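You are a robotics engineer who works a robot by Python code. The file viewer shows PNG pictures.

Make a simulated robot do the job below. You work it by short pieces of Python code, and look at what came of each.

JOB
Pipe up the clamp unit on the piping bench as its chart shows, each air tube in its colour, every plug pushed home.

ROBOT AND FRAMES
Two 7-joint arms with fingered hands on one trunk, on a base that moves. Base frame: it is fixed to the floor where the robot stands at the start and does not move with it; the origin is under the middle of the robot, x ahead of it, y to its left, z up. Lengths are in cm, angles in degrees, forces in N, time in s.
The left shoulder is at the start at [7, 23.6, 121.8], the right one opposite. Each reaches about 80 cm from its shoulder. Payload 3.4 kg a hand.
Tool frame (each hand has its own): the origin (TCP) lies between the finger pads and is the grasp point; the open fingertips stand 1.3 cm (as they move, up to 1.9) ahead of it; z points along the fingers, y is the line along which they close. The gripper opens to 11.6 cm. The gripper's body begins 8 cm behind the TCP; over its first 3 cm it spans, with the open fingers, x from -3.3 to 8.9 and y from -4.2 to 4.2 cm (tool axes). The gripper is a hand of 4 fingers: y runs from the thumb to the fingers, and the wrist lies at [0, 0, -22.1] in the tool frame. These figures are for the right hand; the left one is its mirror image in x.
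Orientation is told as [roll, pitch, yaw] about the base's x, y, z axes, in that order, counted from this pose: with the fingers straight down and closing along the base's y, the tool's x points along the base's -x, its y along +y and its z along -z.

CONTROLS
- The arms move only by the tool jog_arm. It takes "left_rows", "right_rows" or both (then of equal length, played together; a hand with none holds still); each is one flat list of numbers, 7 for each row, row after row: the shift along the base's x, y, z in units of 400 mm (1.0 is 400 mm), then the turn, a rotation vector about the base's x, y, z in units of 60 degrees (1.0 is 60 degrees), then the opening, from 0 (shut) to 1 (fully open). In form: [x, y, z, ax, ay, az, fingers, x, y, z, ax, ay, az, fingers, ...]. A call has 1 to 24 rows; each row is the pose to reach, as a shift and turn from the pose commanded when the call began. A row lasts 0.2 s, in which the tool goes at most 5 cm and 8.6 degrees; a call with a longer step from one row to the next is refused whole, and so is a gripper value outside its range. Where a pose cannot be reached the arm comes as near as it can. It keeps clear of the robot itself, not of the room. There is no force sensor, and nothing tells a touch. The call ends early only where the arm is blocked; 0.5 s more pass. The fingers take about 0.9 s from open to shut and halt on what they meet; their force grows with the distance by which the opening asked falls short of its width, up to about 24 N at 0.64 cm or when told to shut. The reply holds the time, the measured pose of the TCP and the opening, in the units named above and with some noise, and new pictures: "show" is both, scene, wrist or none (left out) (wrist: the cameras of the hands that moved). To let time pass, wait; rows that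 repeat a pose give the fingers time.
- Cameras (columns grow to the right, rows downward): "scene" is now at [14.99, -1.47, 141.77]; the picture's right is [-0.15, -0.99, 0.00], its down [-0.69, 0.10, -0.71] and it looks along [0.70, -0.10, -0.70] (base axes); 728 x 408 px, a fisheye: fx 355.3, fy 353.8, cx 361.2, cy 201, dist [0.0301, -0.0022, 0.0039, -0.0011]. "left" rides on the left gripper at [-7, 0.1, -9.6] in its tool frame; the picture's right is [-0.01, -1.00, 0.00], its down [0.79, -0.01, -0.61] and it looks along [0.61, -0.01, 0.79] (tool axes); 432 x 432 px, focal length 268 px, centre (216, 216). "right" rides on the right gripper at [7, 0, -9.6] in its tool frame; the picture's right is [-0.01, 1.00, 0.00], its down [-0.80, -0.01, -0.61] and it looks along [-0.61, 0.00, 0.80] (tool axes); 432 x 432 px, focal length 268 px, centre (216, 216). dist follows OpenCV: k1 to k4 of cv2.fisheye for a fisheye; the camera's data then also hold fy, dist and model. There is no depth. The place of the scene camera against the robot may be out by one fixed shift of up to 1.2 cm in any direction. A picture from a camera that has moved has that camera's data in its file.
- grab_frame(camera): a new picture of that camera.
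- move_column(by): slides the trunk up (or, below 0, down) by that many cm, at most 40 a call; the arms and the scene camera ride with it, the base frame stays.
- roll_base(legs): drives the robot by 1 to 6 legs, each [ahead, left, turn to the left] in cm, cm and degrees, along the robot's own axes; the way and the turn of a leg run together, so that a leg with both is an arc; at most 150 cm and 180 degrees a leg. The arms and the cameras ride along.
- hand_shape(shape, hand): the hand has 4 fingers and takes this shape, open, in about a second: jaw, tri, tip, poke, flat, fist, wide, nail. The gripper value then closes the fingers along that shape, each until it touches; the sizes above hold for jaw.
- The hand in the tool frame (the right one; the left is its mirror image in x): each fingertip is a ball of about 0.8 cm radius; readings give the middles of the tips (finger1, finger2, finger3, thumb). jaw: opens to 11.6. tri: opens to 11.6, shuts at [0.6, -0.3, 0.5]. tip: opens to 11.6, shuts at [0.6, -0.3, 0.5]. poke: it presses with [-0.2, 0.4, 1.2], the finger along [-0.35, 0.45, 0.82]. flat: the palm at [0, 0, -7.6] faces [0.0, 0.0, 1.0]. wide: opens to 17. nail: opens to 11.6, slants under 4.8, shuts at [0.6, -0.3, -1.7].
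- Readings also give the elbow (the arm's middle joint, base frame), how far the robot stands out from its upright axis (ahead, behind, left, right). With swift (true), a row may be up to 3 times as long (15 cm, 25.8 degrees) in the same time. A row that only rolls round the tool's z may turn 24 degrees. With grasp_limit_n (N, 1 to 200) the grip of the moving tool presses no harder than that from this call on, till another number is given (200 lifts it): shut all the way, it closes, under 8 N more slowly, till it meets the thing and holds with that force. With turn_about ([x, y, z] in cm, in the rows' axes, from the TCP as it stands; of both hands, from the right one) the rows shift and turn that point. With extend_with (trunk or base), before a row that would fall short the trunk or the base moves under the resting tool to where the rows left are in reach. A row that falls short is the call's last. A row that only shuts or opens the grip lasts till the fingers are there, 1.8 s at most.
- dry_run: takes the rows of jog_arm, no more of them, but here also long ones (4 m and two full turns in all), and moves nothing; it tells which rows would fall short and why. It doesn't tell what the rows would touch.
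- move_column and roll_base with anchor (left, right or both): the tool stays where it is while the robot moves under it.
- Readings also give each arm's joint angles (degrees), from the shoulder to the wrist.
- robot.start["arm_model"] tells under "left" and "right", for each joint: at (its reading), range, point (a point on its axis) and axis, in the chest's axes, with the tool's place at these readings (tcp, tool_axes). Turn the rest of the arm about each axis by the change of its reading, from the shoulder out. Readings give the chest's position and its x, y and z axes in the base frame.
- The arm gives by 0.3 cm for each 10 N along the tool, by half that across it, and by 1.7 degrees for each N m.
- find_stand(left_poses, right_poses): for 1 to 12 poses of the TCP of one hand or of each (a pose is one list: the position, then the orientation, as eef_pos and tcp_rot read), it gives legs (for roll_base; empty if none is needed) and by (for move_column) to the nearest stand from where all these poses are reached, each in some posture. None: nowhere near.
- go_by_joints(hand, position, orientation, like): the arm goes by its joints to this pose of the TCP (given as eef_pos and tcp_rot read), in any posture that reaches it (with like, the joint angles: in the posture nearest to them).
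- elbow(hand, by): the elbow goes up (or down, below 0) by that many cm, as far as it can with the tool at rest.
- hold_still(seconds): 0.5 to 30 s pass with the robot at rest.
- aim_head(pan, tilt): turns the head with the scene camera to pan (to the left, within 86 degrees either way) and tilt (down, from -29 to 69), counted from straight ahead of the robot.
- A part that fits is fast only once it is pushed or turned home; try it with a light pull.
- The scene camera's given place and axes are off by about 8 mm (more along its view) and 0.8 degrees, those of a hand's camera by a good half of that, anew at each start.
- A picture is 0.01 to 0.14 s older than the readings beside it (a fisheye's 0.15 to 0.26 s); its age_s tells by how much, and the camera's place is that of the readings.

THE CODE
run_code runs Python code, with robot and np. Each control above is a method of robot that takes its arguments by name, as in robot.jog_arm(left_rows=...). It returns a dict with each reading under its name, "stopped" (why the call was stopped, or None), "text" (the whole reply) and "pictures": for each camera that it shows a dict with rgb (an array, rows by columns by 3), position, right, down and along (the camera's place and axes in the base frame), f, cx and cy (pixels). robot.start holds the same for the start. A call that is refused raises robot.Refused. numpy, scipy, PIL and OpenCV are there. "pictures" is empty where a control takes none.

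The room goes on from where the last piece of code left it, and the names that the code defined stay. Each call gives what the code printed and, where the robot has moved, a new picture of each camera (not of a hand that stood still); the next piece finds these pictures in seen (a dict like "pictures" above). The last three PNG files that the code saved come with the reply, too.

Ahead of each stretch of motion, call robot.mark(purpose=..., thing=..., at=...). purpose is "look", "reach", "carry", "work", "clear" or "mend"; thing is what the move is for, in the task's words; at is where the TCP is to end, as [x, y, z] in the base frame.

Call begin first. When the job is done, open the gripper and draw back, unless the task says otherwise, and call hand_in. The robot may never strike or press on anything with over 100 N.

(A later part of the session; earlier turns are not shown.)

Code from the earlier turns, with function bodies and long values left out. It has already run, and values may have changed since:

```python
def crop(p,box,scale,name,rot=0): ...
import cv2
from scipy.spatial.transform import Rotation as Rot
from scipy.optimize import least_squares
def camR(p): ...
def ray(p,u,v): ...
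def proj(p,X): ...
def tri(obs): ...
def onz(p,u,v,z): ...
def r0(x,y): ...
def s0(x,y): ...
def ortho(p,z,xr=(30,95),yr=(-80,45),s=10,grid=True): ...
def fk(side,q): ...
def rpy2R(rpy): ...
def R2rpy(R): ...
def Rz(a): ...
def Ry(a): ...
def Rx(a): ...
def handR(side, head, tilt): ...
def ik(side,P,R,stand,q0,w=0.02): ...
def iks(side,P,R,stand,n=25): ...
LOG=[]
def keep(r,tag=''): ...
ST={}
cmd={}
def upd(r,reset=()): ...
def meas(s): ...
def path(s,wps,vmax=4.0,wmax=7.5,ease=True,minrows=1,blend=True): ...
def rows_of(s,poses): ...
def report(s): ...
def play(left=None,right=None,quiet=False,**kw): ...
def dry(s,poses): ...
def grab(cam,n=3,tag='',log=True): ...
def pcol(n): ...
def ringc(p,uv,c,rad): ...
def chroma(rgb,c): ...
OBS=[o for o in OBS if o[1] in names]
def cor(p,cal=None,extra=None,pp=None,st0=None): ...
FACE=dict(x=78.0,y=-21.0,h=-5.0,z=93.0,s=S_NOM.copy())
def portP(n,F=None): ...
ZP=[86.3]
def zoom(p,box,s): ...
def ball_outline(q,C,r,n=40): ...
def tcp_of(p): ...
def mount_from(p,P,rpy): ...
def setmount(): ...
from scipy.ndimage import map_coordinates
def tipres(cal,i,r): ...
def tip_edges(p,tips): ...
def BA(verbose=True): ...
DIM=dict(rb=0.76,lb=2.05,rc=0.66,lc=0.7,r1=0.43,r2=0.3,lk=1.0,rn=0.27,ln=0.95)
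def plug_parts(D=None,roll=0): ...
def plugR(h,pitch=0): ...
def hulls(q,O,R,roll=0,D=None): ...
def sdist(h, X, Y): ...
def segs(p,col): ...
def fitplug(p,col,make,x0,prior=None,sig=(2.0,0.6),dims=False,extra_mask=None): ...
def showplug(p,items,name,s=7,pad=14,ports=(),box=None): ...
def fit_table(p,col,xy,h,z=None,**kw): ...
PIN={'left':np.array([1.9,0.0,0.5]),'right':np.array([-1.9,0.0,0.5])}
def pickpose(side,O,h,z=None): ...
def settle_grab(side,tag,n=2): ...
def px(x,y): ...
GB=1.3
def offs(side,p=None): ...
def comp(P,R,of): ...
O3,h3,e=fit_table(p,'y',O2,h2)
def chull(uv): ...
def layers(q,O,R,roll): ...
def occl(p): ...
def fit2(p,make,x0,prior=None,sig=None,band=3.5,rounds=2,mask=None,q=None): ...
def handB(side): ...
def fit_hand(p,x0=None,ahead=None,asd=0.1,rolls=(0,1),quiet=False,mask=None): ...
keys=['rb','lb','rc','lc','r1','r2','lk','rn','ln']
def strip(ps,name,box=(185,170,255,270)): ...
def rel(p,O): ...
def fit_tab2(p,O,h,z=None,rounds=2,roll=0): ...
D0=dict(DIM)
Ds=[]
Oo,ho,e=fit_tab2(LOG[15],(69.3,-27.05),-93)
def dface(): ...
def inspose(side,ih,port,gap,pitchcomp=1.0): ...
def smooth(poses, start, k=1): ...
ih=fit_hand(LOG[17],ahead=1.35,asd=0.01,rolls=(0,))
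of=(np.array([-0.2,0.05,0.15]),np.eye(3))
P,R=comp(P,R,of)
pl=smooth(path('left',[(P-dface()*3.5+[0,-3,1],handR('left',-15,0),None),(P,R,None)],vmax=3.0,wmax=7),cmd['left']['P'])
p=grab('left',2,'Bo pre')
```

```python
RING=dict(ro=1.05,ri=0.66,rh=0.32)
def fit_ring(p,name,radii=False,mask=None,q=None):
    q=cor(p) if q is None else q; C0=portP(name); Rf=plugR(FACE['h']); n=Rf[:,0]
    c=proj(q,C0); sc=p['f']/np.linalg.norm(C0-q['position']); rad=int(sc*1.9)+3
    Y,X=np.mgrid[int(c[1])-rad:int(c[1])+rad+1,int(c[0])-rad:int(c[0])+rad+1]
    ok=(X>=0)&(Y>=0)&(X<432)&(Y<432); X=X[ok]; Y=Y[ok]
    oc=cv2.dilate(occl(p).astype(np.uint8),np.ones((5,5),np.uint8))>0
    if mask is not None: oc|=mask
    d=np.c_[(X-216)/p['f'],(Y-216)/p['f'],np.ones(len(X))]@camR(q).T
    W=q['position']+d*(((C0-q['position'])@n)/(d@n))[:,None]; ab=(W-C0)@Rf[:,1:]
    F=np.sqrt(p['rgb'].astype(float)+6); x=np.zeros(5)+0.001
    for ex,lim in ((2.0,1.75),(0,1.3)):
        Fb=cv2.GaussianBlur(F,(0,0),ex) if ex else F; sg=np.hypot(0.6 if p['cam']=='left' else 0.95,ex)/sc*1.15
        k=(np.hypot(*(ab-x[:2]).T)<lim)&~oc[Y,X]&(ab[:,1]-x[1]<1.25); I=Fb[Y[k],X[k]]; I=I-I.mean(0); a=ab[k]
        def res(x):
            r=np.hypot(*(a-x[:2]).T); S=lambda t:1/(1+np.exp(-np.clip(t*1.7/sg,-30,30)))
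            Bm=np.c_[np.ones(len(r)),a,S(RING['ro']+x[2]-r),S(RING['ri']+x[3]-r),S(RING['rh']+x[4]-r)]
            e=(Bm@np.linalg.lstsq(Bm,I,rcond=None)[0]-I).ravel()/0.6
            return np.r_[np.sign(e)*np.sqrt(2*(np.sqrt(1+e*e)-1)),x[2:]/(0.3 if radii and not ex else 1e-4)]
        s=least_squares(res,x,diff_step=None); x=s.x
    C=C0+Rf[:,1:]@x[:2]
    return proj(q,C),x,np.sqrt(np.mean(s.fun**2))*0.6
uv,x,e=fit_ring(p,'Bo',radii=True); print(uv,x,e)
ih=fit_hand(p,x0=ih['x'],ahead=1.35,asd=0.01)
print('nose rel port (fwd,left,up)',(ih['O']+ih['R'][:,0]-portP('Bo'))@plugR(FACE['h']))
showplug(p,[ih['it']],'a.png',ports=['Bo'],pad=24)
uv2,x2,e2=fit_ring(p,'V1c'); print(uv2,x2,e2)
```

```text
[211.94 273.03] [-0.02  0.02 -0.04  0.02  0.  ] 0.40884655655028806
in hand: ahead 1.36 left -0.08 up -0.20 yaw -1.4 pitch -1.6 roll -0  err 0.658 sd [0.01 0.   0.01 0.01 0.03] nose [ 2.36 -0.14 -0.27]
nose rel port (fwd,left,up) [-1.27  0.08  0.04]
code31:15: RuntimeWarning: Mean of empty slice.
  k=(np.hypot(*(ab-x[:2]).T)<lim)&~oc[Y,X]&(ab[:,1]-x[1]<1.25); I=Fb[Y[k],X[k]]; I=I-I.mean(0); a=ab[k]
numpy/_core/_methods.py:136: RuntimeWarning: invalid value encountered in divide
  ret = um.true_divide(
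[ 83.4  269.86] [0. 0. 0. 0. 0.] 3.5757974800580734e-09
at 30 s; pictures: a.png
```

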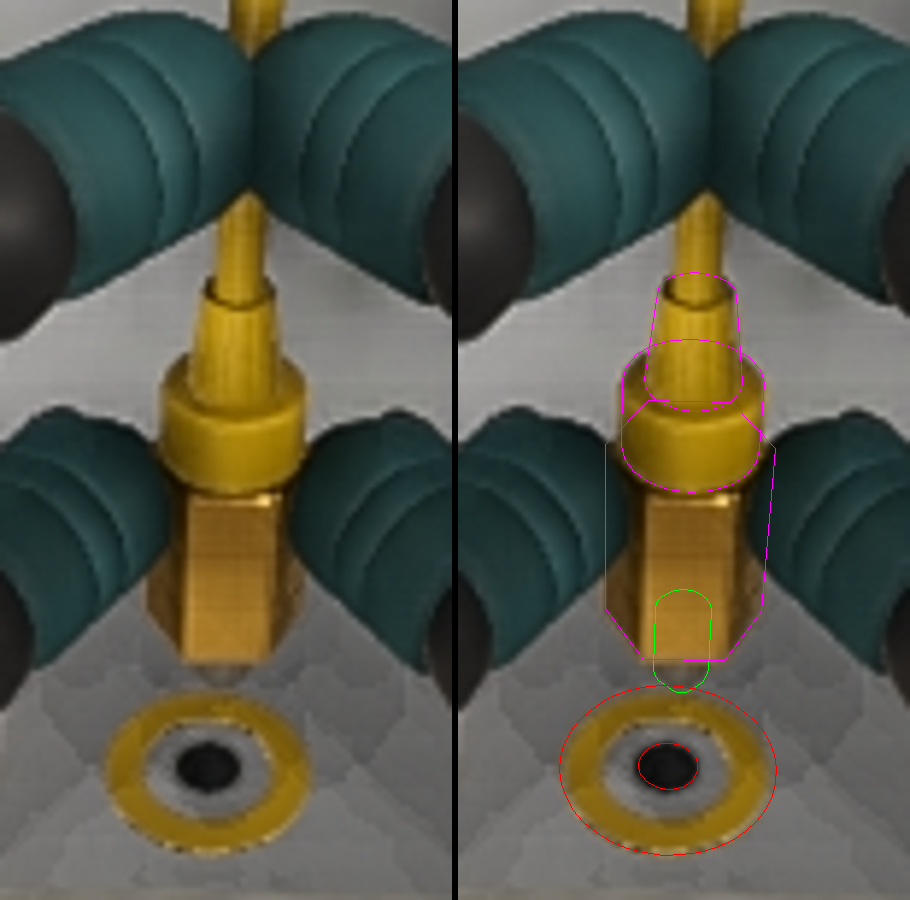

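```python
RING.update(ro=1.01,ri=0.68,rh=0.32)
Rf=plugR(FACE['h'])
def step(side,f=0,l=0,u=0,g=None):
    return (cmd[side]['P']+Rf@np.array([f,l,u]),cmd[side]['R'],cmd[side]['g'] if g is None else g)
robot.mark(purpose="work", thing="yellow plug into clamp B OPEN", at=[float(x) for x in cmd['left']['P']+dface()*2.3])
r=play(left=[step('left',0.7,-0.1,0),step('left',1.25,-0.1,0),step('left',1.75,-0.1,0)]); print(ST['left_fingertips'])
p=grab('left',2,'Bo half')
ih=fit_hand(p,x0=ih['x'],ahead=1.35,asd=0.01)
print('O rel port (fwd,left,up)',(ih['O']-portP('Bo'))@Rf)
showplug(p,[ih['it']],'a.png',ports=['Bo'],pad=24)
```

```text
left t=30.8 P=[79.28  1.41 91.52] dP=[-0.22  0.21  0.05] dR=[0.11 0.16 0.01] open=0.91 q=[90.6, 22.0, -119.4, 34.7, -65.2, 74.4, 101.1]
[[-1.91, 0.71, 0.19], [1.89, 1.3, 0.36], [1.85, -1.19, 0.44], [-1.91, -0.65, 0.16]]
in hand: ahead 1.35 left -0.08 up -0.18 yaw -0.9 pitch -0.5 roll 1  err 0.690 sd [0.01 0.01 0.01 0.02 0.03] nose [ 2.35 -0.11 -0.21]
O rel port (fwd,left,up) [-0.54 -0.09  0.  ]
at 31 s; pictures: scene, left, a.png
```

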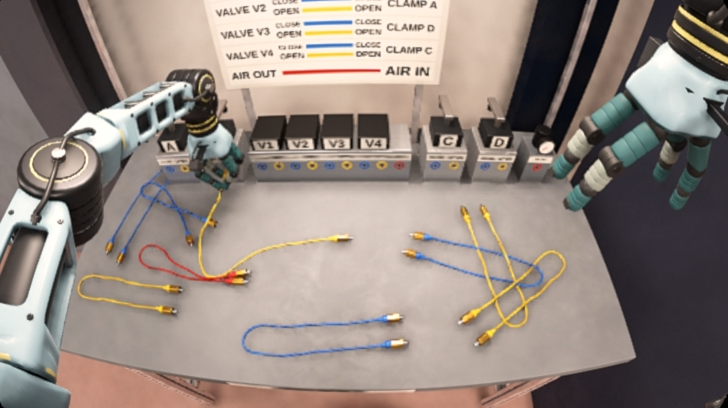

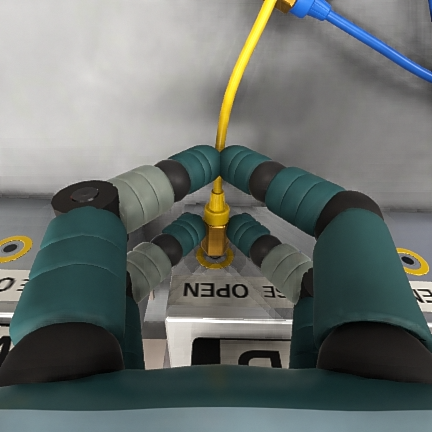

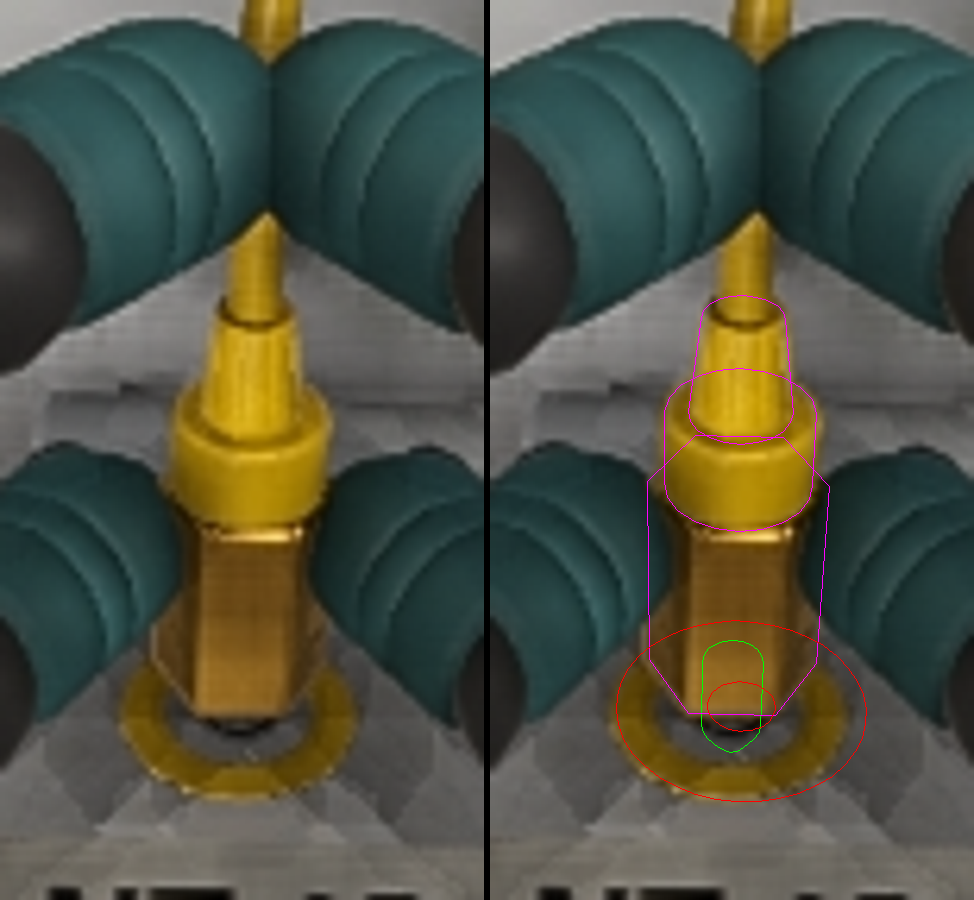

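```python
p_half=p
r=play(left=[step('left',0.3),step('left',0.6),step('left',0.9)]); print(ST['left_fingertips'])
p=grab('left',2,'Bo home')
ih2=fit_hand(p,x0=ih['x'],ahead=1.35,asd=0.3)
print('O rel port (fwd,left,up)',(ih2['O']-portP('Bo'))@Rf, 'tcp',(tcp_of(p)[0]-portP('Bo'))@Rf,(tcp_of(p_half)[0]-portP('Bo'))@Rf)
strip([p_half,p],'a.png',box=(175,180,255,300))
```

```text
left t=32.0 P=[79.9   1.29 91.72] dP=[-0.49  0.16  0.25] dR=[ 0.12  0.26 -0.09] open=0.91 q=[86.6, 15.1, -117.9, 19.9, -63.7, 77.7, 94.5]
[[-1.91, 0.71, 0.19], [1.89, 1.3, 0.36], [1.85, -1.19, 0.44], [-1.91, -0.65, 0.16]]
in hand: ahead 1.57 left -0.06 up -0.60 yaw -2.3 pitch 2.6 roll 1  err 0.596 sd [0.04 0.01 0.05 0.02 0.05] nose [ 2.56 -0.17 -0.49]
O rel port (fwd,left,up) [ 0.38  0.06 -0.46] tcp [-3.09  0.07  0.59] [-3.79 -0.1   0.71]
at 32 s; pictures: scene, left, a.png
```

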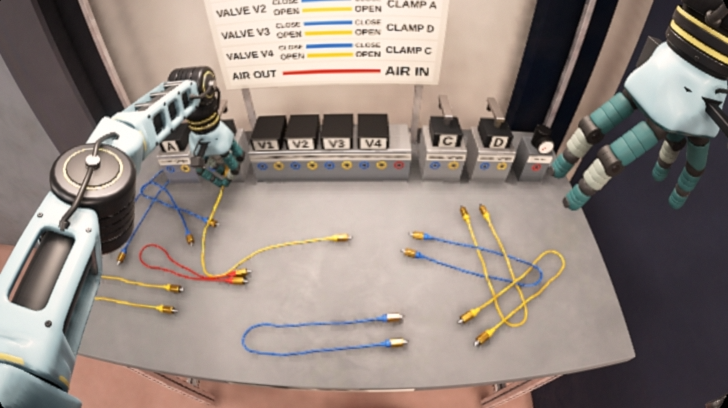

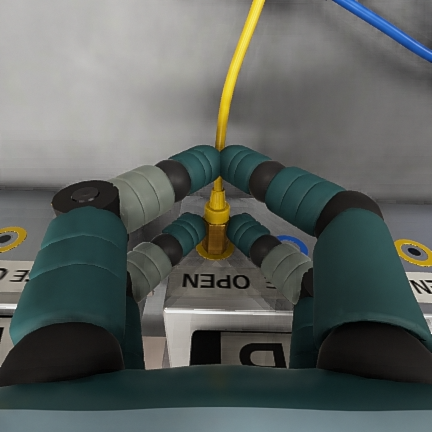

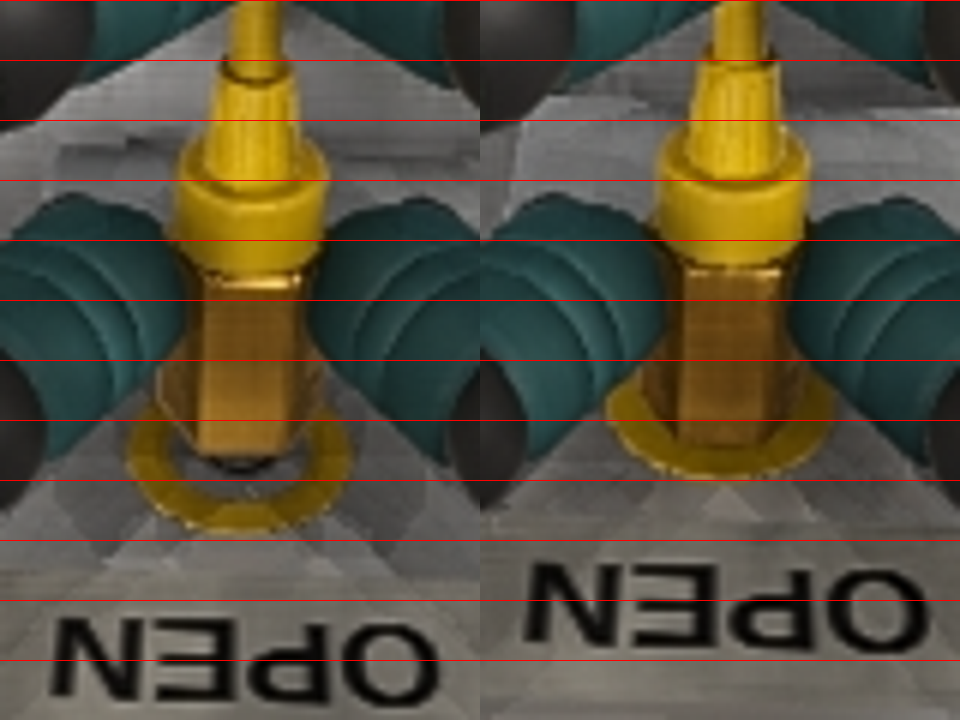

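```python
p_home=p
r=play(left=[step('left',-0.35),step('left',-0.65)]); print(ST['left_fingertips'])
p=grab('left',2,'Bo pull')
print('tcp',(tcp_of(p)[0]-portP('Bo'))@Rf)
strip([p_half,p_home,p],'a.png',box=(175,180,255,300))
```

```text
left t=32.8 P=[79.87  1.33 91.63] dP=[0.12 0.15 0.16] dR=[ 0.19 -0.15 -0.09] open=0.9 q=[89.6, 20.4, -118.9, 31.1, -65.0, 74.9, 99.4]
[[-1.91, 0.71, 0.19], [1.89, 1.3, 0.36], [1.85, -1.19, 0.44], [-1.91, -0.65, 0.16]]
tcp [-3.31 -0.11  0.67]
at 33 s; pictures: scene, a.png
```

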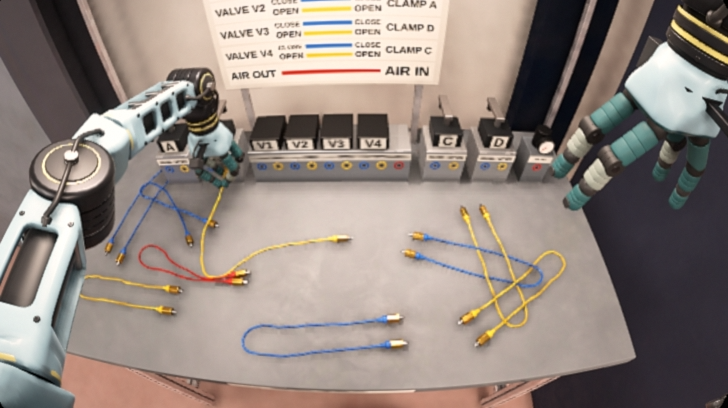

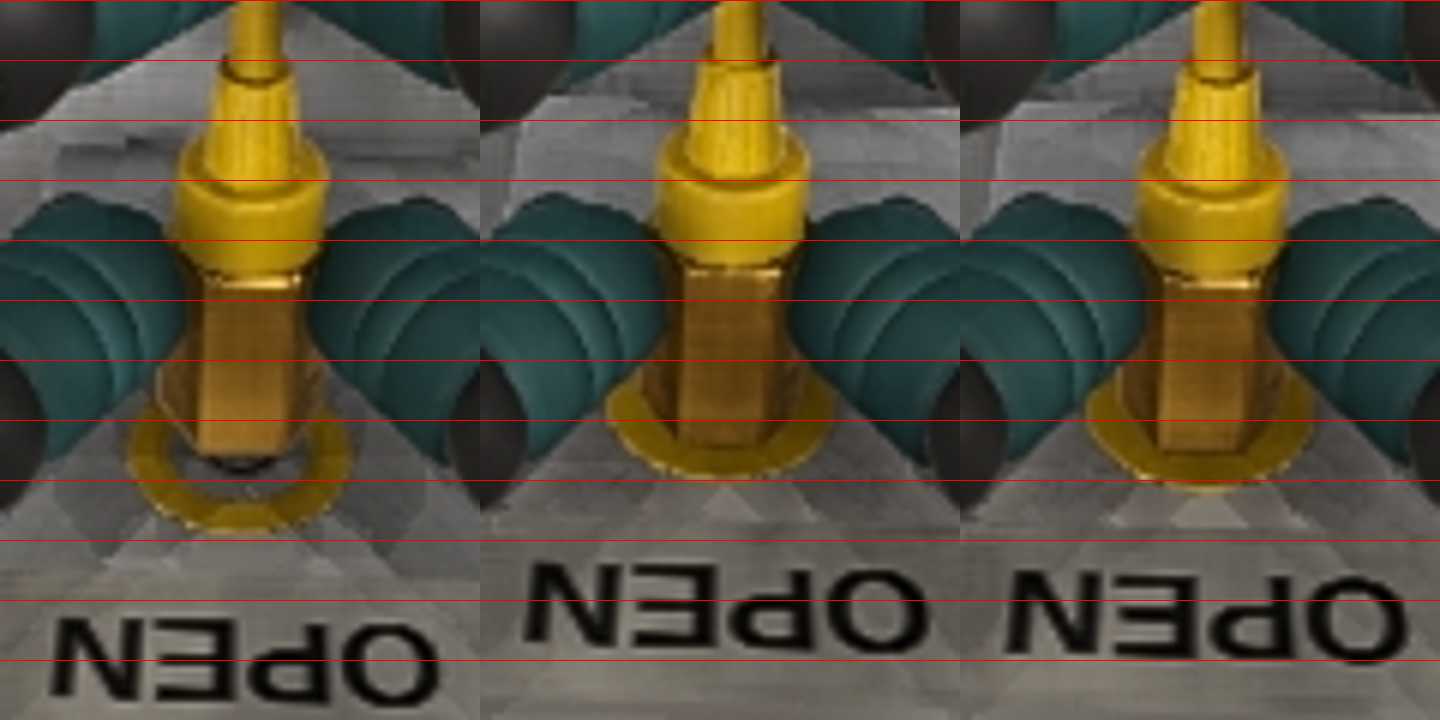

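```python
DONE={'Bo':'Y1a'}
OBS.append((18,'Bo',*uv,0.3)) if LOG[18]['tag']=='Bo pre' else print('idx',[(x['id'],x['tag']) for x in LOG[17:]])
ps=grab('scene',3,'after Bo')
X=onz(cor(ps),346,237.5,ZP[0]); O,h,e=fit_table(ps,'y',X,-92); print(X,O,h,e)
showplug(ps,[(O,plugR(h),0)],'a.png',s=12,pad=10)
Ph,Rh=pickpose('left',O,h,z=92.0)
robot.mark(purpose="clear", thing="yellow plug in clamp B OPEN", at=[float(x) for x in step('left',-1.5,0,3)[0]])
g_open=0.2
rel_rows=[step('left',0.25,0,0,g_open),step('left',0.1,0,0.6,g_open),step('left',-0.6,0,1.8,g_open),step('left',-2.0,0,3.0,g_open)]
r=play(left=rel_rows)
p=grab('left',2,'Bo released'); crop(p,(116,140,316,340),4,'b.png')
robot.mark(purpose="reach", thing="other plug of the yellow air tube", at=[float(x) for x in Ph])
pl=path('left',[(Ph-dface()*6,Rh,0.225)],vmax=4,wmax=8)
r=play(left=pl)
r=robot.roll_base(legs=[[6,0,0]]); print(r['text']); 
g=cmd['left']['g']; upd(r,('left','right'))
p=grab('left',2,'Y1b near'); ps=grab('scene',3,'stand2')
```

```text
idx [(17, 'Y1a regrip lifted'), (18, 'later'), (19, 'Bo pre'), (20, 'Bo pre'), (21, 'Bo half'), (22, 'Bo home'), (23, 'Bo pull')]
[ 65.74 -23.43  86.68] [ 65.64 -23.02  86.68] -90.99826255071176 0.21420336870928353
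left t=35.0 P=[77.47  1.42 94.57] dP=[-0.28  0.07  0.1 ] dR=[0.31 0.05 0.01] open=2.32 q=[97.8, 29.9, -120.5, 51.1, -67.5, 74.2, 108.2]
left t=38.5 P=[ 59.52 -19.19  92.01] dP=[-0.19  0.12  0.01] dR=[0.1 0.1 0.1] open=2.5 q=[102.4, 24.4, -117.8, 98.6, -81.4, 66.3, 73.7]
time_s: 40.4
left_eef_pos: [65.57, -19.76, 91.92]
left_tcp_rot: [0.1, -0.1, 89.1]
left_opening: 2.49
left_shape: tip
left_fingertips: [[-1.87, 2.06, 0.53], [1.91, 2.07, 0.43], [1.9, -1.97, 0.5], [-1.87, -2.16, 0.5]]
left_joint angles: [102.3, 24.4, -117.8, 98.5, -81.4, 66.3, 73.6]
left_elbow: [55.08, 6.57, 126.02]
right_eef_pos: [51.02, -49.93, 122.22]
right_tcp_rot: [0.2, 0.1, -5.0]
right_opening: 11.59
right_shape: jaw
right_fingertips: [[1.92, 6.61, 0.53], [-1.95, 6.6, 0.43], [-1.93, -6.58, 0.49], [1.88, -6.6, 0.57]]
right_joint angles: [5.3, 139.8, 24.2, 118.4, -33.2, 86.8, 125.7]
right_elbow: [23.84, -64.2, 143.75]
trunk travel left (down, up): [-72.5, 21.5]
robot x, y, heading: [19.98, -22.81, -4.9]
stands out: [51.2, 26.3, 39.6, 48.0]
chest position: [20.04, -23.18, 121.87]
chest axes: [[0.9962, -0.0872, -0.0024], [0.0872, 0.9962, 0.0006], [0.0023, -0.0008, 1.0]]
head pan, tilt: [0.0, 49.9]
at 40 s; pictures: scene, right, left, a.png, b.png
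```

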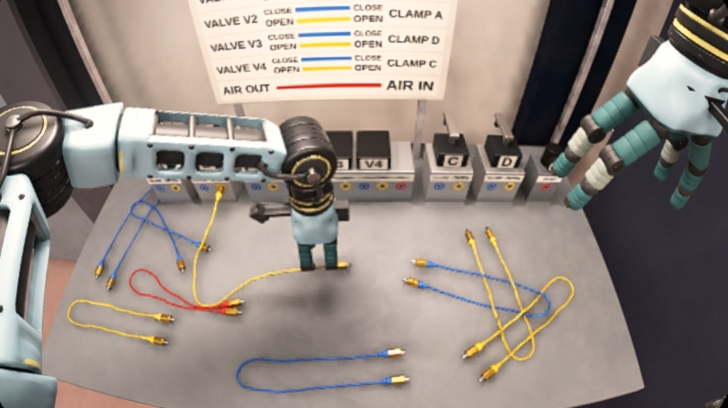

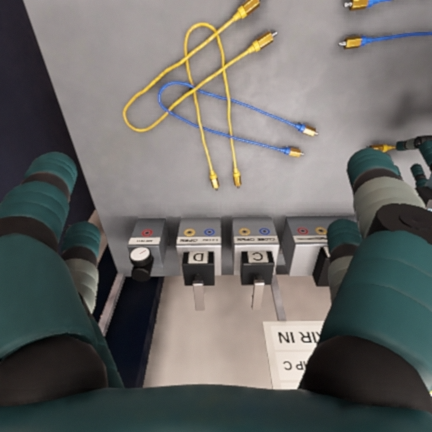

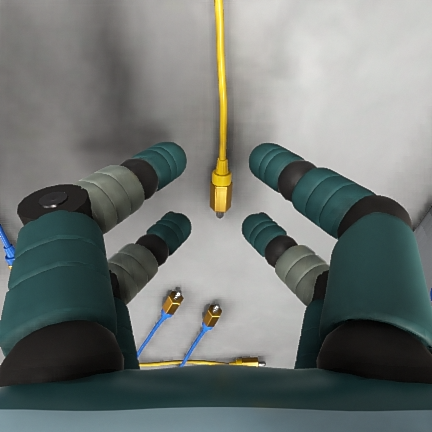

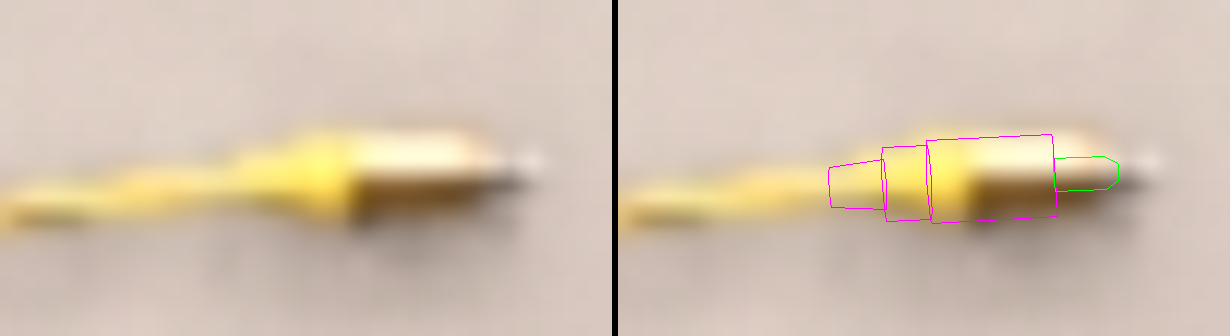

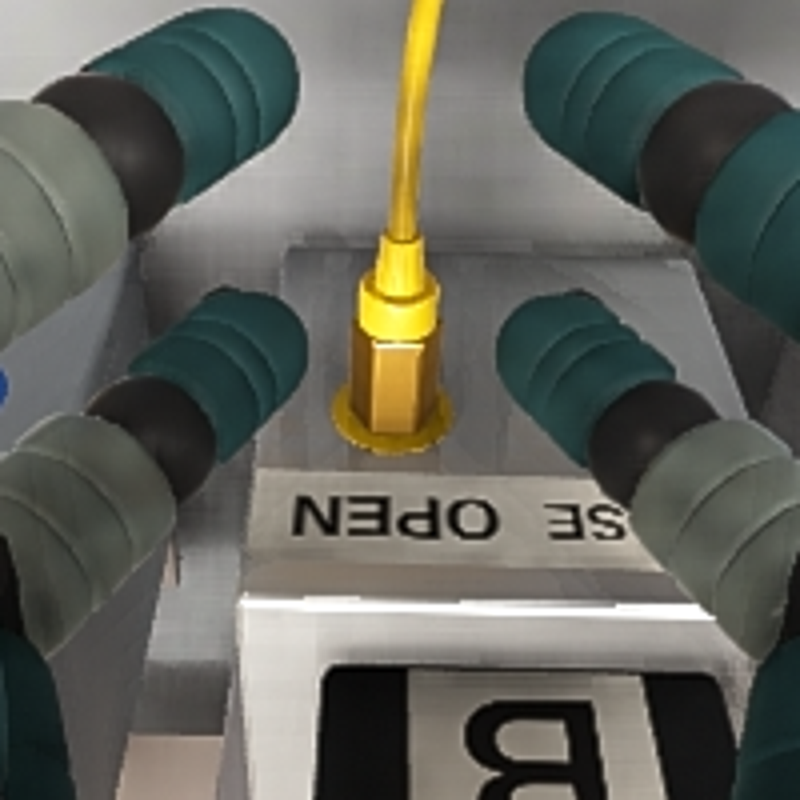

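```python
OBS.append((19,'Bo',*uv,0.3))
def locate(p,col,O,h,show='a.png',roll=0):
    O,h,e=fit_table(p,col,O,h,sig=(3.0,1.5,0.7)); O,h,e=fit_tab2(p,O,h,roll=roll)
    print('plug',O,round(h,1),'err',round(e,2),'rel',rel(p,O))
    if show: showplug(p,[(O,plugR(h),roll)],show,pad=25)
    return O,h
def offs2(side,p):
    P1,R1=tcp_of(p); P2,R2=meas(side)
    return (P1+P2)/2-cmd[side]['P'], Rot.from_matrix([R1,R2]).mean().as_matrix()@cmd[side]['R'].T
GC=0.05
def do_pick(side,O,h,p,thing,press=0.4):
    of=offs2(side,p); P,R=comp(*pickpose(side,O,h,z=87.38-press),of)
    robot.mark(purpose="reach", thing=thing, at=[float(x) for x in pickpose(side,O,h,z=87.4)[0]])
    g=cmd[side]['g']; P0=cmd[side]['P']; dz=P0[2]-P[2]
    rows=path(side,[(P+[0,0,2.2],R,g)],vmax=2.0,ease=False)+[(P+[0,0,1.0],R,g),(P+[0,0,0.3],R,g),(P,R,g),(P,R,g),(P,R,GC)]
    r=play(**{side:rows},grasp_limit_n=12); print('tips',ST[side+'_fingertips'])
    return grab(side,2,thing+' closed')
O,h=locate(p,'y',O,h)
```

```text
plug [ 65.75 -23.64  86.68] -92.4 err 0.56 rel [ 1.94  0.22 -4.84]
at 40 s; pictures: a.png
```

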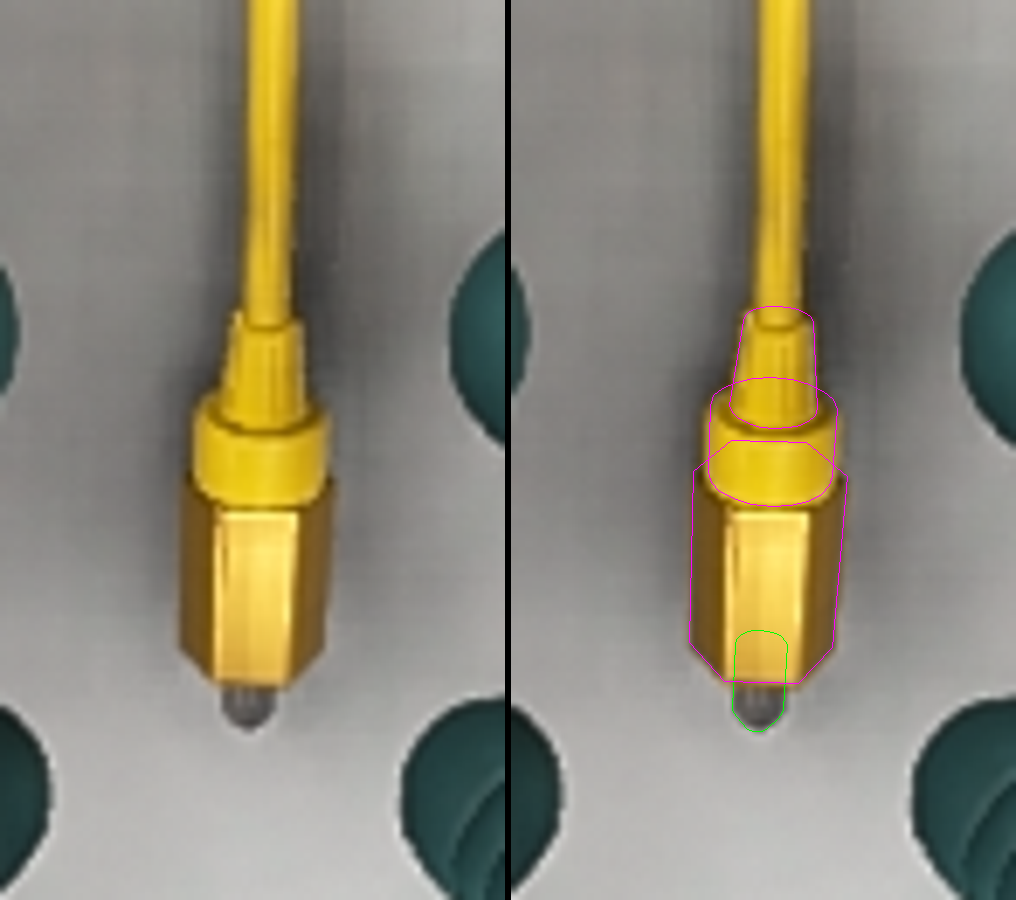

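```python
pc=do_pick('left',O,h,p,'second plug of the yellow air tube')
def fit_closed(p,up=-0.14,usd=0.01,rolls=(0,),x0=None):
    side=p['cam']; P,R=tcp_of(p); B=R@handB(side); C=P+R@PIN[side]
    def mk(x):
        Rp=B@plugR(x[3]*10,x[4]*10); return C+B@np.array([0,x[1],x[2]])+Rp[:,0]*x[0],Rp,x[5]*30
    st=[x0] if x0 is not None else [[GB,0,up,0,0,ro] for ro in rolls]
    x,e,sd=min([fit2(p,mk,xx,prior=lambda x:[(x[2]-up)/usd]) for xx in st],key=lambda b:b[1]); O,Rp,ro=mk(x)
    print('closed: ahead %.2f left %.2f up %.2f yaw %.1f pitch %.1f roll %.0f  err %.3f'%(x[0],x[1],x[2],x[3]*10,x[4]*10,ro,e))
    return dict(x=x,O=O,R=Rp,roll=ro,Ot=R.T@(O-P),Rt=R.T@Rp,it=(O,Rp,ro))
strip([LOG[16],pc],'a.png')
```

```text
left t=42.6 P=[ 65.94 -20.39  87.36] dP=[0.08 0.02 0.43] dR=[-0.17 -0.13  0.21] open=0.85 q=[96.5, 21.0, -119.9, 93.5, -85.1, 62.1, 72.6]
tips [[-1.97, 1.03, 0.42], [1.95, 1.4, 0.5], [1.8, -1.4, 0.46], [-1.92, -1.14, 0.38]]
at 43 s; pictures: scene, left, a.png
```

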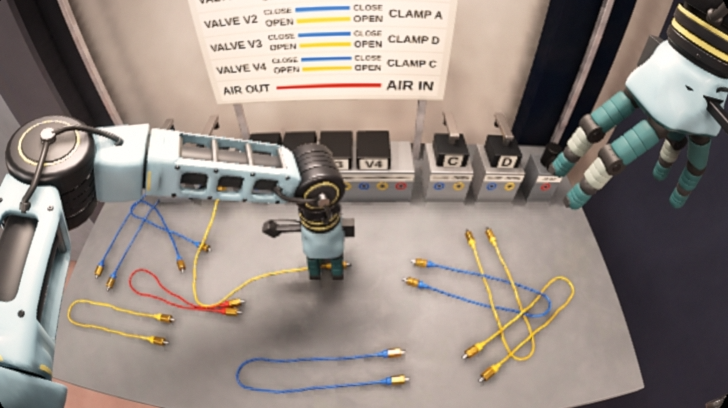

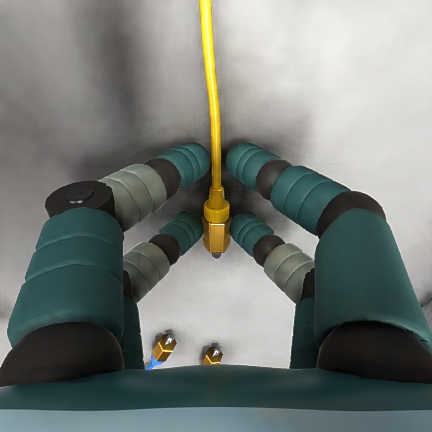

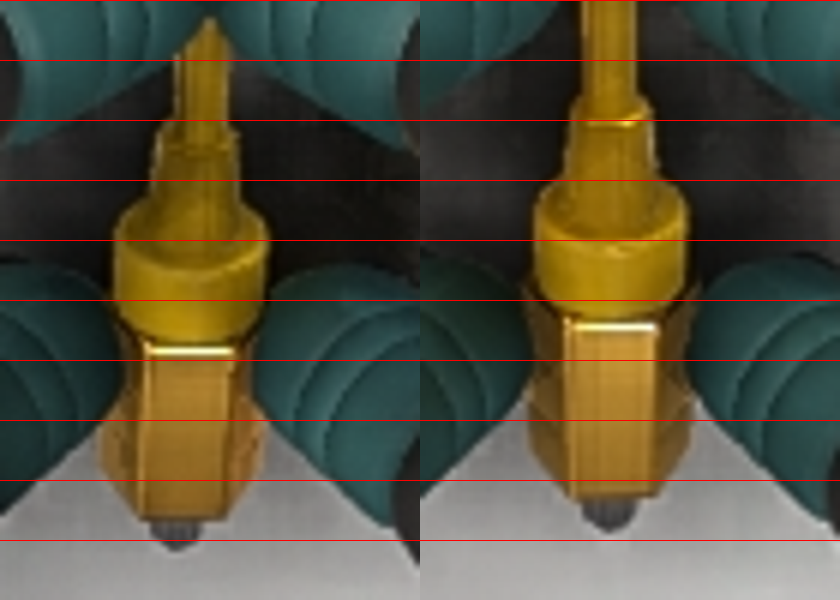

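```python
def offs2(side,p): return offs(side,p)
ih=fit_closed(pc,up=-0.18)
def inspose(side,ih,port,gap,pitchcomp=1.0,lean=0):
    x=ih['x']; R=handR(side,FACE['h']-x[3]*10,0)
    R=Rot.from_rotvec(plugR(FACE['h'])[:,1]*np.radians(pitchcomp*(x[4]*10+1.5)-lean)).as_matrix()@R
    Q=portP(port) if isinstance(port,str) else port
    return Q-dface()*gap-R@ih['Ot'],R
def do_carry(side,ih,port,thing,via=(),lift=5.0,of=None,vmax=3.2,lean=0):
    P,R=inspose(side,ih,port,2.3,pitchcomp=0,lean=lean)
    robot.mark(purpose="carry", thing=thing, at=[float(x) for x in P+dface()*2.3])
    if of is not None: P=P-of
    P0,R0=cmd[side]['P'].copy(),cmd[side]['R']; g=cmd[side]['g']
    first=[(P0+[0,0,0.9],R0,g),(P0+[0,0,2.2],R0,g)]
    sv=dict(cmd[side]); cmd[side]=dict(P=first[-1][0],R=R0,g=g)
    wps=[(P0+[0,0,lift],R0,g)]+list(via)+[(P-dface()*2.5+[0,0,0.5],R,g),(P,R,g)]
    rest=smooth(path(side,wps,vmax=vmax,wmax=7.5),first[-1][0]); cmd[side]=sv
    rows=first+rest
    d=dry(side,rows)
    if not d.startswith('every row'): print(d); return None
    play(**{side:rows}); print('tips',ST[side+'_fingertips'])
    return grab(side,2,port+' pre')
p=do_carry('left',ih,'V1o','yellow air tube plug to valve V1 OPEN',lean=1.5)
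def measure_pre(p,ih,port,show='a.png',addobs=True):
    ih2=fit_hand(p,x0=ih['x'],ahead=ih['x'][0],asd=0.01)
    q=cor(p); H=hulls(q,*ih2['it']); m=np.zeros((432,432),np.uint8)
    for h_ in H.values(): cv2.fillConvexPoly(m,np.round(h_).astype(np.int32),1)
    m=cv2.dilate(m,np.ones((3,3),np.uint8))>0
    uv,x,e=fit_ring(p,port,mask=m)
    if addobs: OBS.append((p['id'],port,*uv,0.3))
    # the ring's offset is shared between height and distance (pose noise is alike in both)
    o,dv=ray(q,*uv); C=portP(port); Q=o+dv*((C-o)@dv)
    err=(ih2['O']+ih2['R'][:,0]-Q)@Rf
    print('ring off',x[:2],'fit',round(e,2),'nose rel port (fwd,left,up)',err,'plug yaw/pitch vs face',np.degrees((Rf.T@ih2['R'][:,0])[1:]))
    if show: showplug(p,[ih2['it']],show,ports=[port],pad=24)
    return ih2,err
ih2,err=measure_pre(p,ih,'V1o')
```

```text
closed: ahead 1.12 left -0.05 up -0.19 yaw 0.3 pitch 0.0 roll 1  err 0.659
left t=46.7 P=[76.83 -9.52 91.76] dP=[-0.01  0.1   0.26] dR=[ 0.08 -0.11 -0.26] open=0.92 q=[100.4, 30.2, -121.2, 77.6, -75.9, 66.0, 131.9]
tips [[-1.96, 0.75, 0.2], [1.92, 1.12, 0.38], [1.89, -1.36, 0.36], [-1.89, -0.83, 0.36]]
in hand: ahead 1.13 left 0.00 up -0.11 yaw -1.1 pitch -3.0 roll -1  err 0.671 sd [0.01 0.   0.01 0.01 0.03] nose [ 2.13 -0.04 -0.22]
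ring off [-0.08  0.02] fit 0.41 nose rel port (fwd,left,up) [-1.27  0.11  0.14] plug yaw/pitch vs face [-1.52 -1.43]
at 47 s; pictures: scene, left, a.png
```

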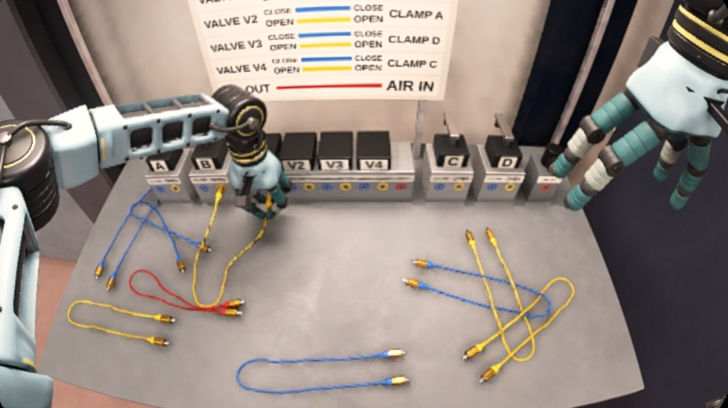

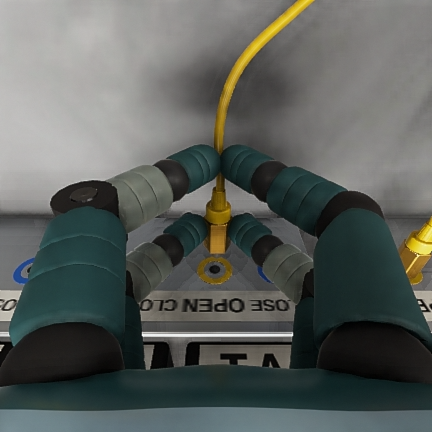

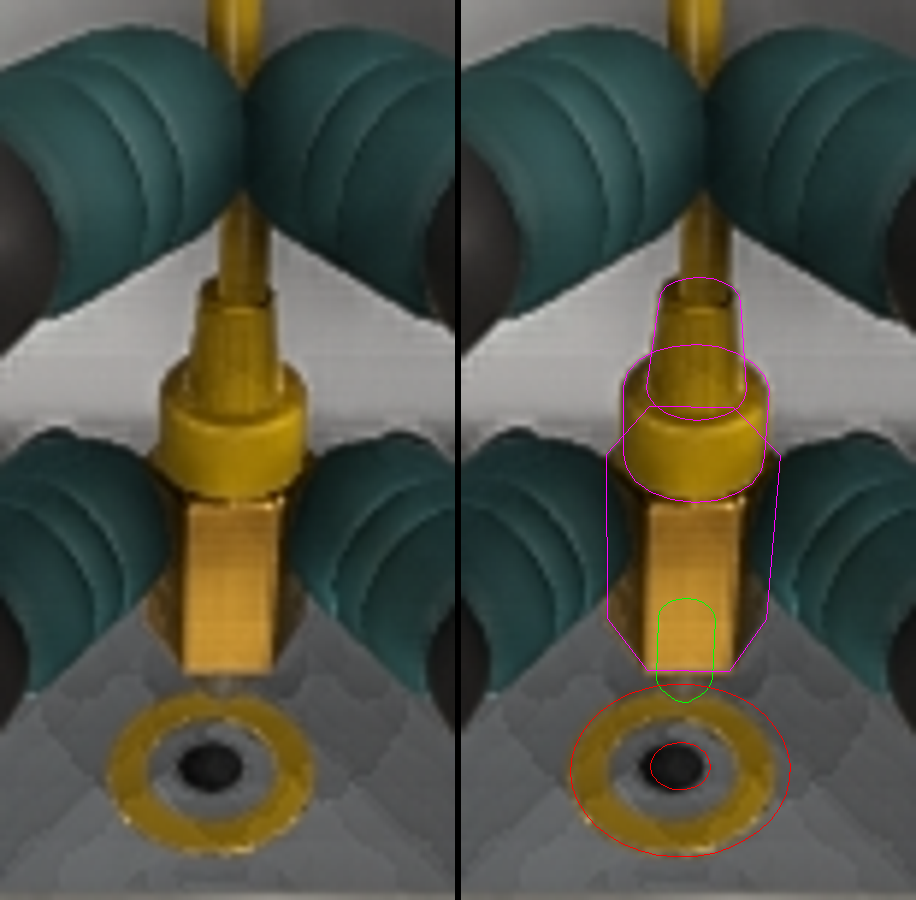

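```python
def seat(p,port,ih):
    """gap between the brass front and the face, from the picture alone (plug assumed on the port's axis)"""
    q=cor(p); C=portP(port)
    x,e,sd=fit2(p,lambda x:(C+Rf@np.array([x[0],x[1],0]),Rf@plugR(x[2]*10,x[4]*10),x[3]*30),[-0.05,0,0,ih['x'][5],0],prior=lambda x:[x[4]/0.1])
    O=C+Rf@np.array([x[0],x[1],0]); it=(O,Rf@plugR(x[2]*10,x[4]*10),x[3]*30)
    m=np.zeros((432,432),np.uint8)
    for h_ in hulls(q,*it).values(): cv2.fillConvexPoly(m,np.round(h_).astype(np.int32),1)
    uv,xr,er=fit_ring(p,port,mask=cv2.dilate(m,np.ones((3,3),np.uint8))>0)
    dv=proj(q,C+Rf[:,0]*0.1)-proj(q,C); gap=(uv-proj(q,O))@dv/(dv@dv)*0.1
    return gap,it
def do_insert(side,err,port,thing,over=0.35,pull=0.65,ih=None):
    gap=-err[0]+1.0; l,u=-err[1],-err[2]
    robot.mark(purpose="work", thing=thing, at=[float(x) for x in step(side,gap,l,u)[0]])
    fs=[gap-1.65,gap-1.15,gap-0.7,gap-0.3,gap+0.05,gap+over]
    play(**{side:[step(side,f,l,u) for f in fs]}); p1=grab(side,2,port+' home')
    g1,it=seat(p1,port,ih); print('gap when pushed %.2f'%g1)
    if g1>0.25: print('NOT HOME'); showplug(p1,[it],'a.png',ports=[port],pad=24); return False
    play(**{side:[step(side,-0.35),step(side,-pull)]}); p2=grab(side,2,port+' pull')
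    g2,it=seat(p2,port,ih); print('gap when pulled %.2f'%g2)
    strip([p1,p2],'a.png',box=(175,180,255,300))
    return g2<g1+0.1
for i in (21,22,23): print(LOG[i]['tag'],seat(LOG[i],'Bo',ih)[0])
ok=do_insert('left',err,'V1o','yellow plug into valve V1 OPEN',ih=ih2); print(ok)
```

```text
Bo half 0.5840349871155345
Bo home -0.01073377964295123
Bo pull 0.01373706774919075
left t=48.9 P=[79.   -9.91 91.52] dP=[-0.45  0.05  0.16] dR=[0.11 0.19 0.24] open=0.91 q=[97.2, 25.3, -119.5, 66.8, -73.6, 67.9, 126.9]
gap when pushed 0.43
NOT HOME
False
at 49 s; pictures: scene, left, a.png
```

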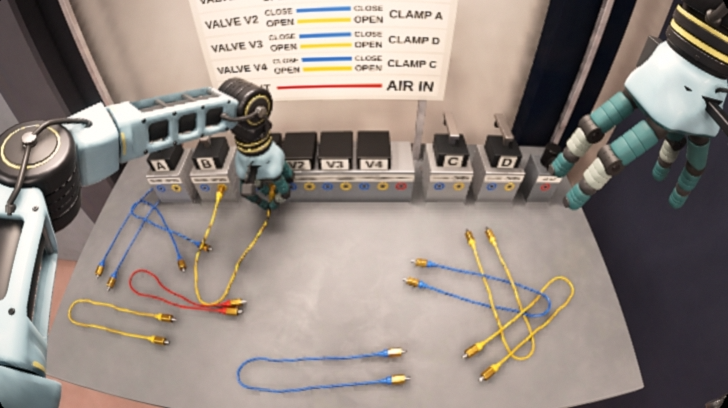

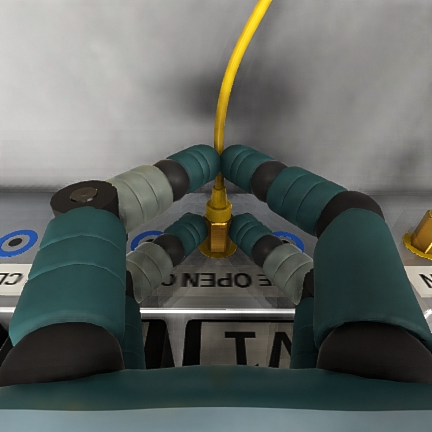

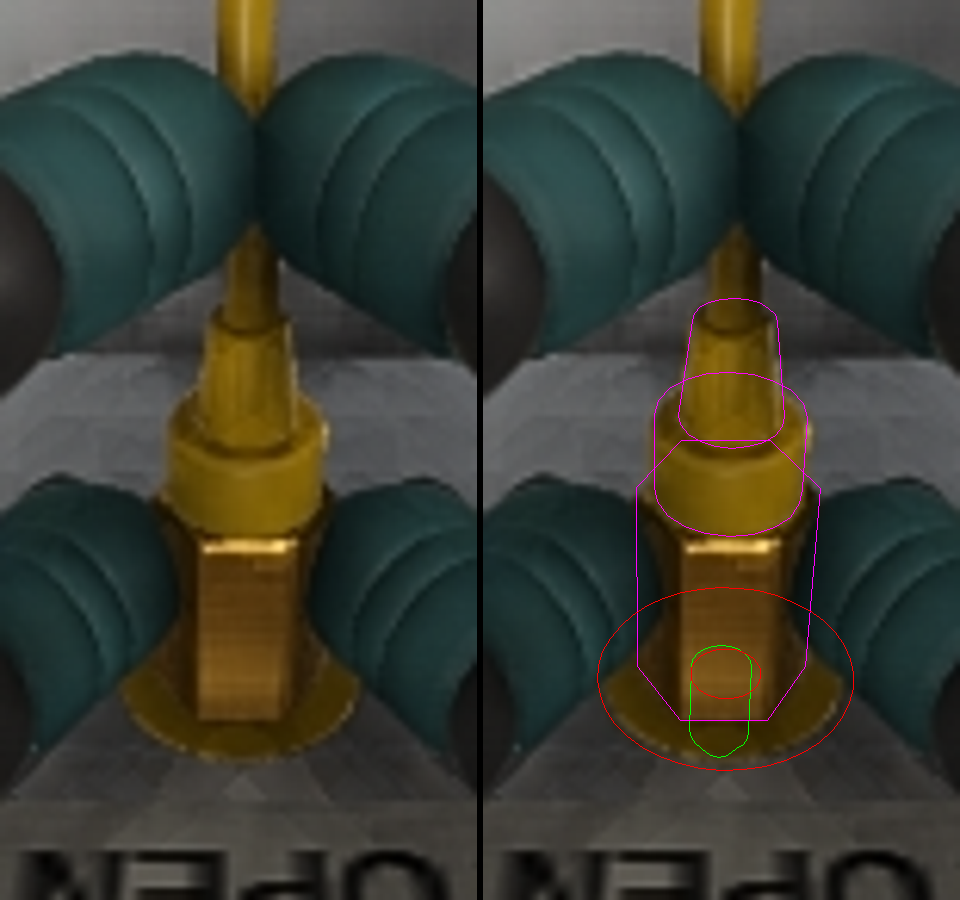

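```python
def seat(p,port,ih):
    q=cor(p); C=portP(port)
    x,e,sd=fit2(p,lambda x:(C+Rf@np.array([x[0],x[1],0]),Rf@plugR(x[2]*10,x[4]*10),x[3]*30),[-0.05,0,0,ih['x'][5],0],prior=lambda x:[x[4]/0.1])
    O=C+Rf@np.array([x[0],x[1],0]); it=(O,Rf@plugR(x[2]*10,x[4]*10),x[3]*30)
    f=p['rgb'].astype(float); ch=chroma(p['rgb'],pcol(port))/(f.mean(-1)+10)
    ts=np.arange(-0.28,1.6,0.01); prof=0
    for a in np.radians([-20,-10,0,10,20]):
        uv=proj(q,O+np.array([0,np.sin(a),np.cos(a)])*RING['ro']@Rf.T+ts[:,None]*Rf[:,0])
        prof=prof+map_coordinates(ch,[uv[:,1],uv[:,0]],order=1)/5
    k0=np.argmax(prof); lo=prof[-30:].mean(); k=k0+np.argmax(prof[k0:]<(prof[k0]+lo)/2)
    th=(prof.max()+lo)/2; k=np.where(prof>th)[0].max()
    return ts[k],it
for i in (21,22,23): print(LOG[i]['tag'],seat(LOG[i],'Bo',ih)[0])
p1=LOG[-1]; print(p1['tag'],seat(p1,'V1o',ih)[0])
side='left'
play(**{side:[step(side,-0.35),step(side,-0.65)]}); p2=grab(side,2,'V1o pull'); print(seat(p2,'V1o',ih)[0])
strip([p1,p2],'a.png',box=(175,180,255,300))
ps=grab('scene',3,'V1o in')
ortho(cor(ps),ZP[0]-0.3,xr=(35,92),yr=(-35,38),s=18).save('o.png')
```

```text
Bo half 0.5700000000000007
Bo home -0.019999999999999796
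Bo pull 0.02000000000000024
V1o home 0.03000000000000025
left t=49.8 P=[ 79.05 -10.01  91.5 ] dP=[ 0.25 -0.11  0.14] dR=[ 0.18 -0.22  0.34] open=0.91 q=[98.0, 26.4, -119.8, 69.1, -74.4, 67.1, 128.3]
0.03000000000000025
at 50 s; pictures: scene, a.png, o.png
```

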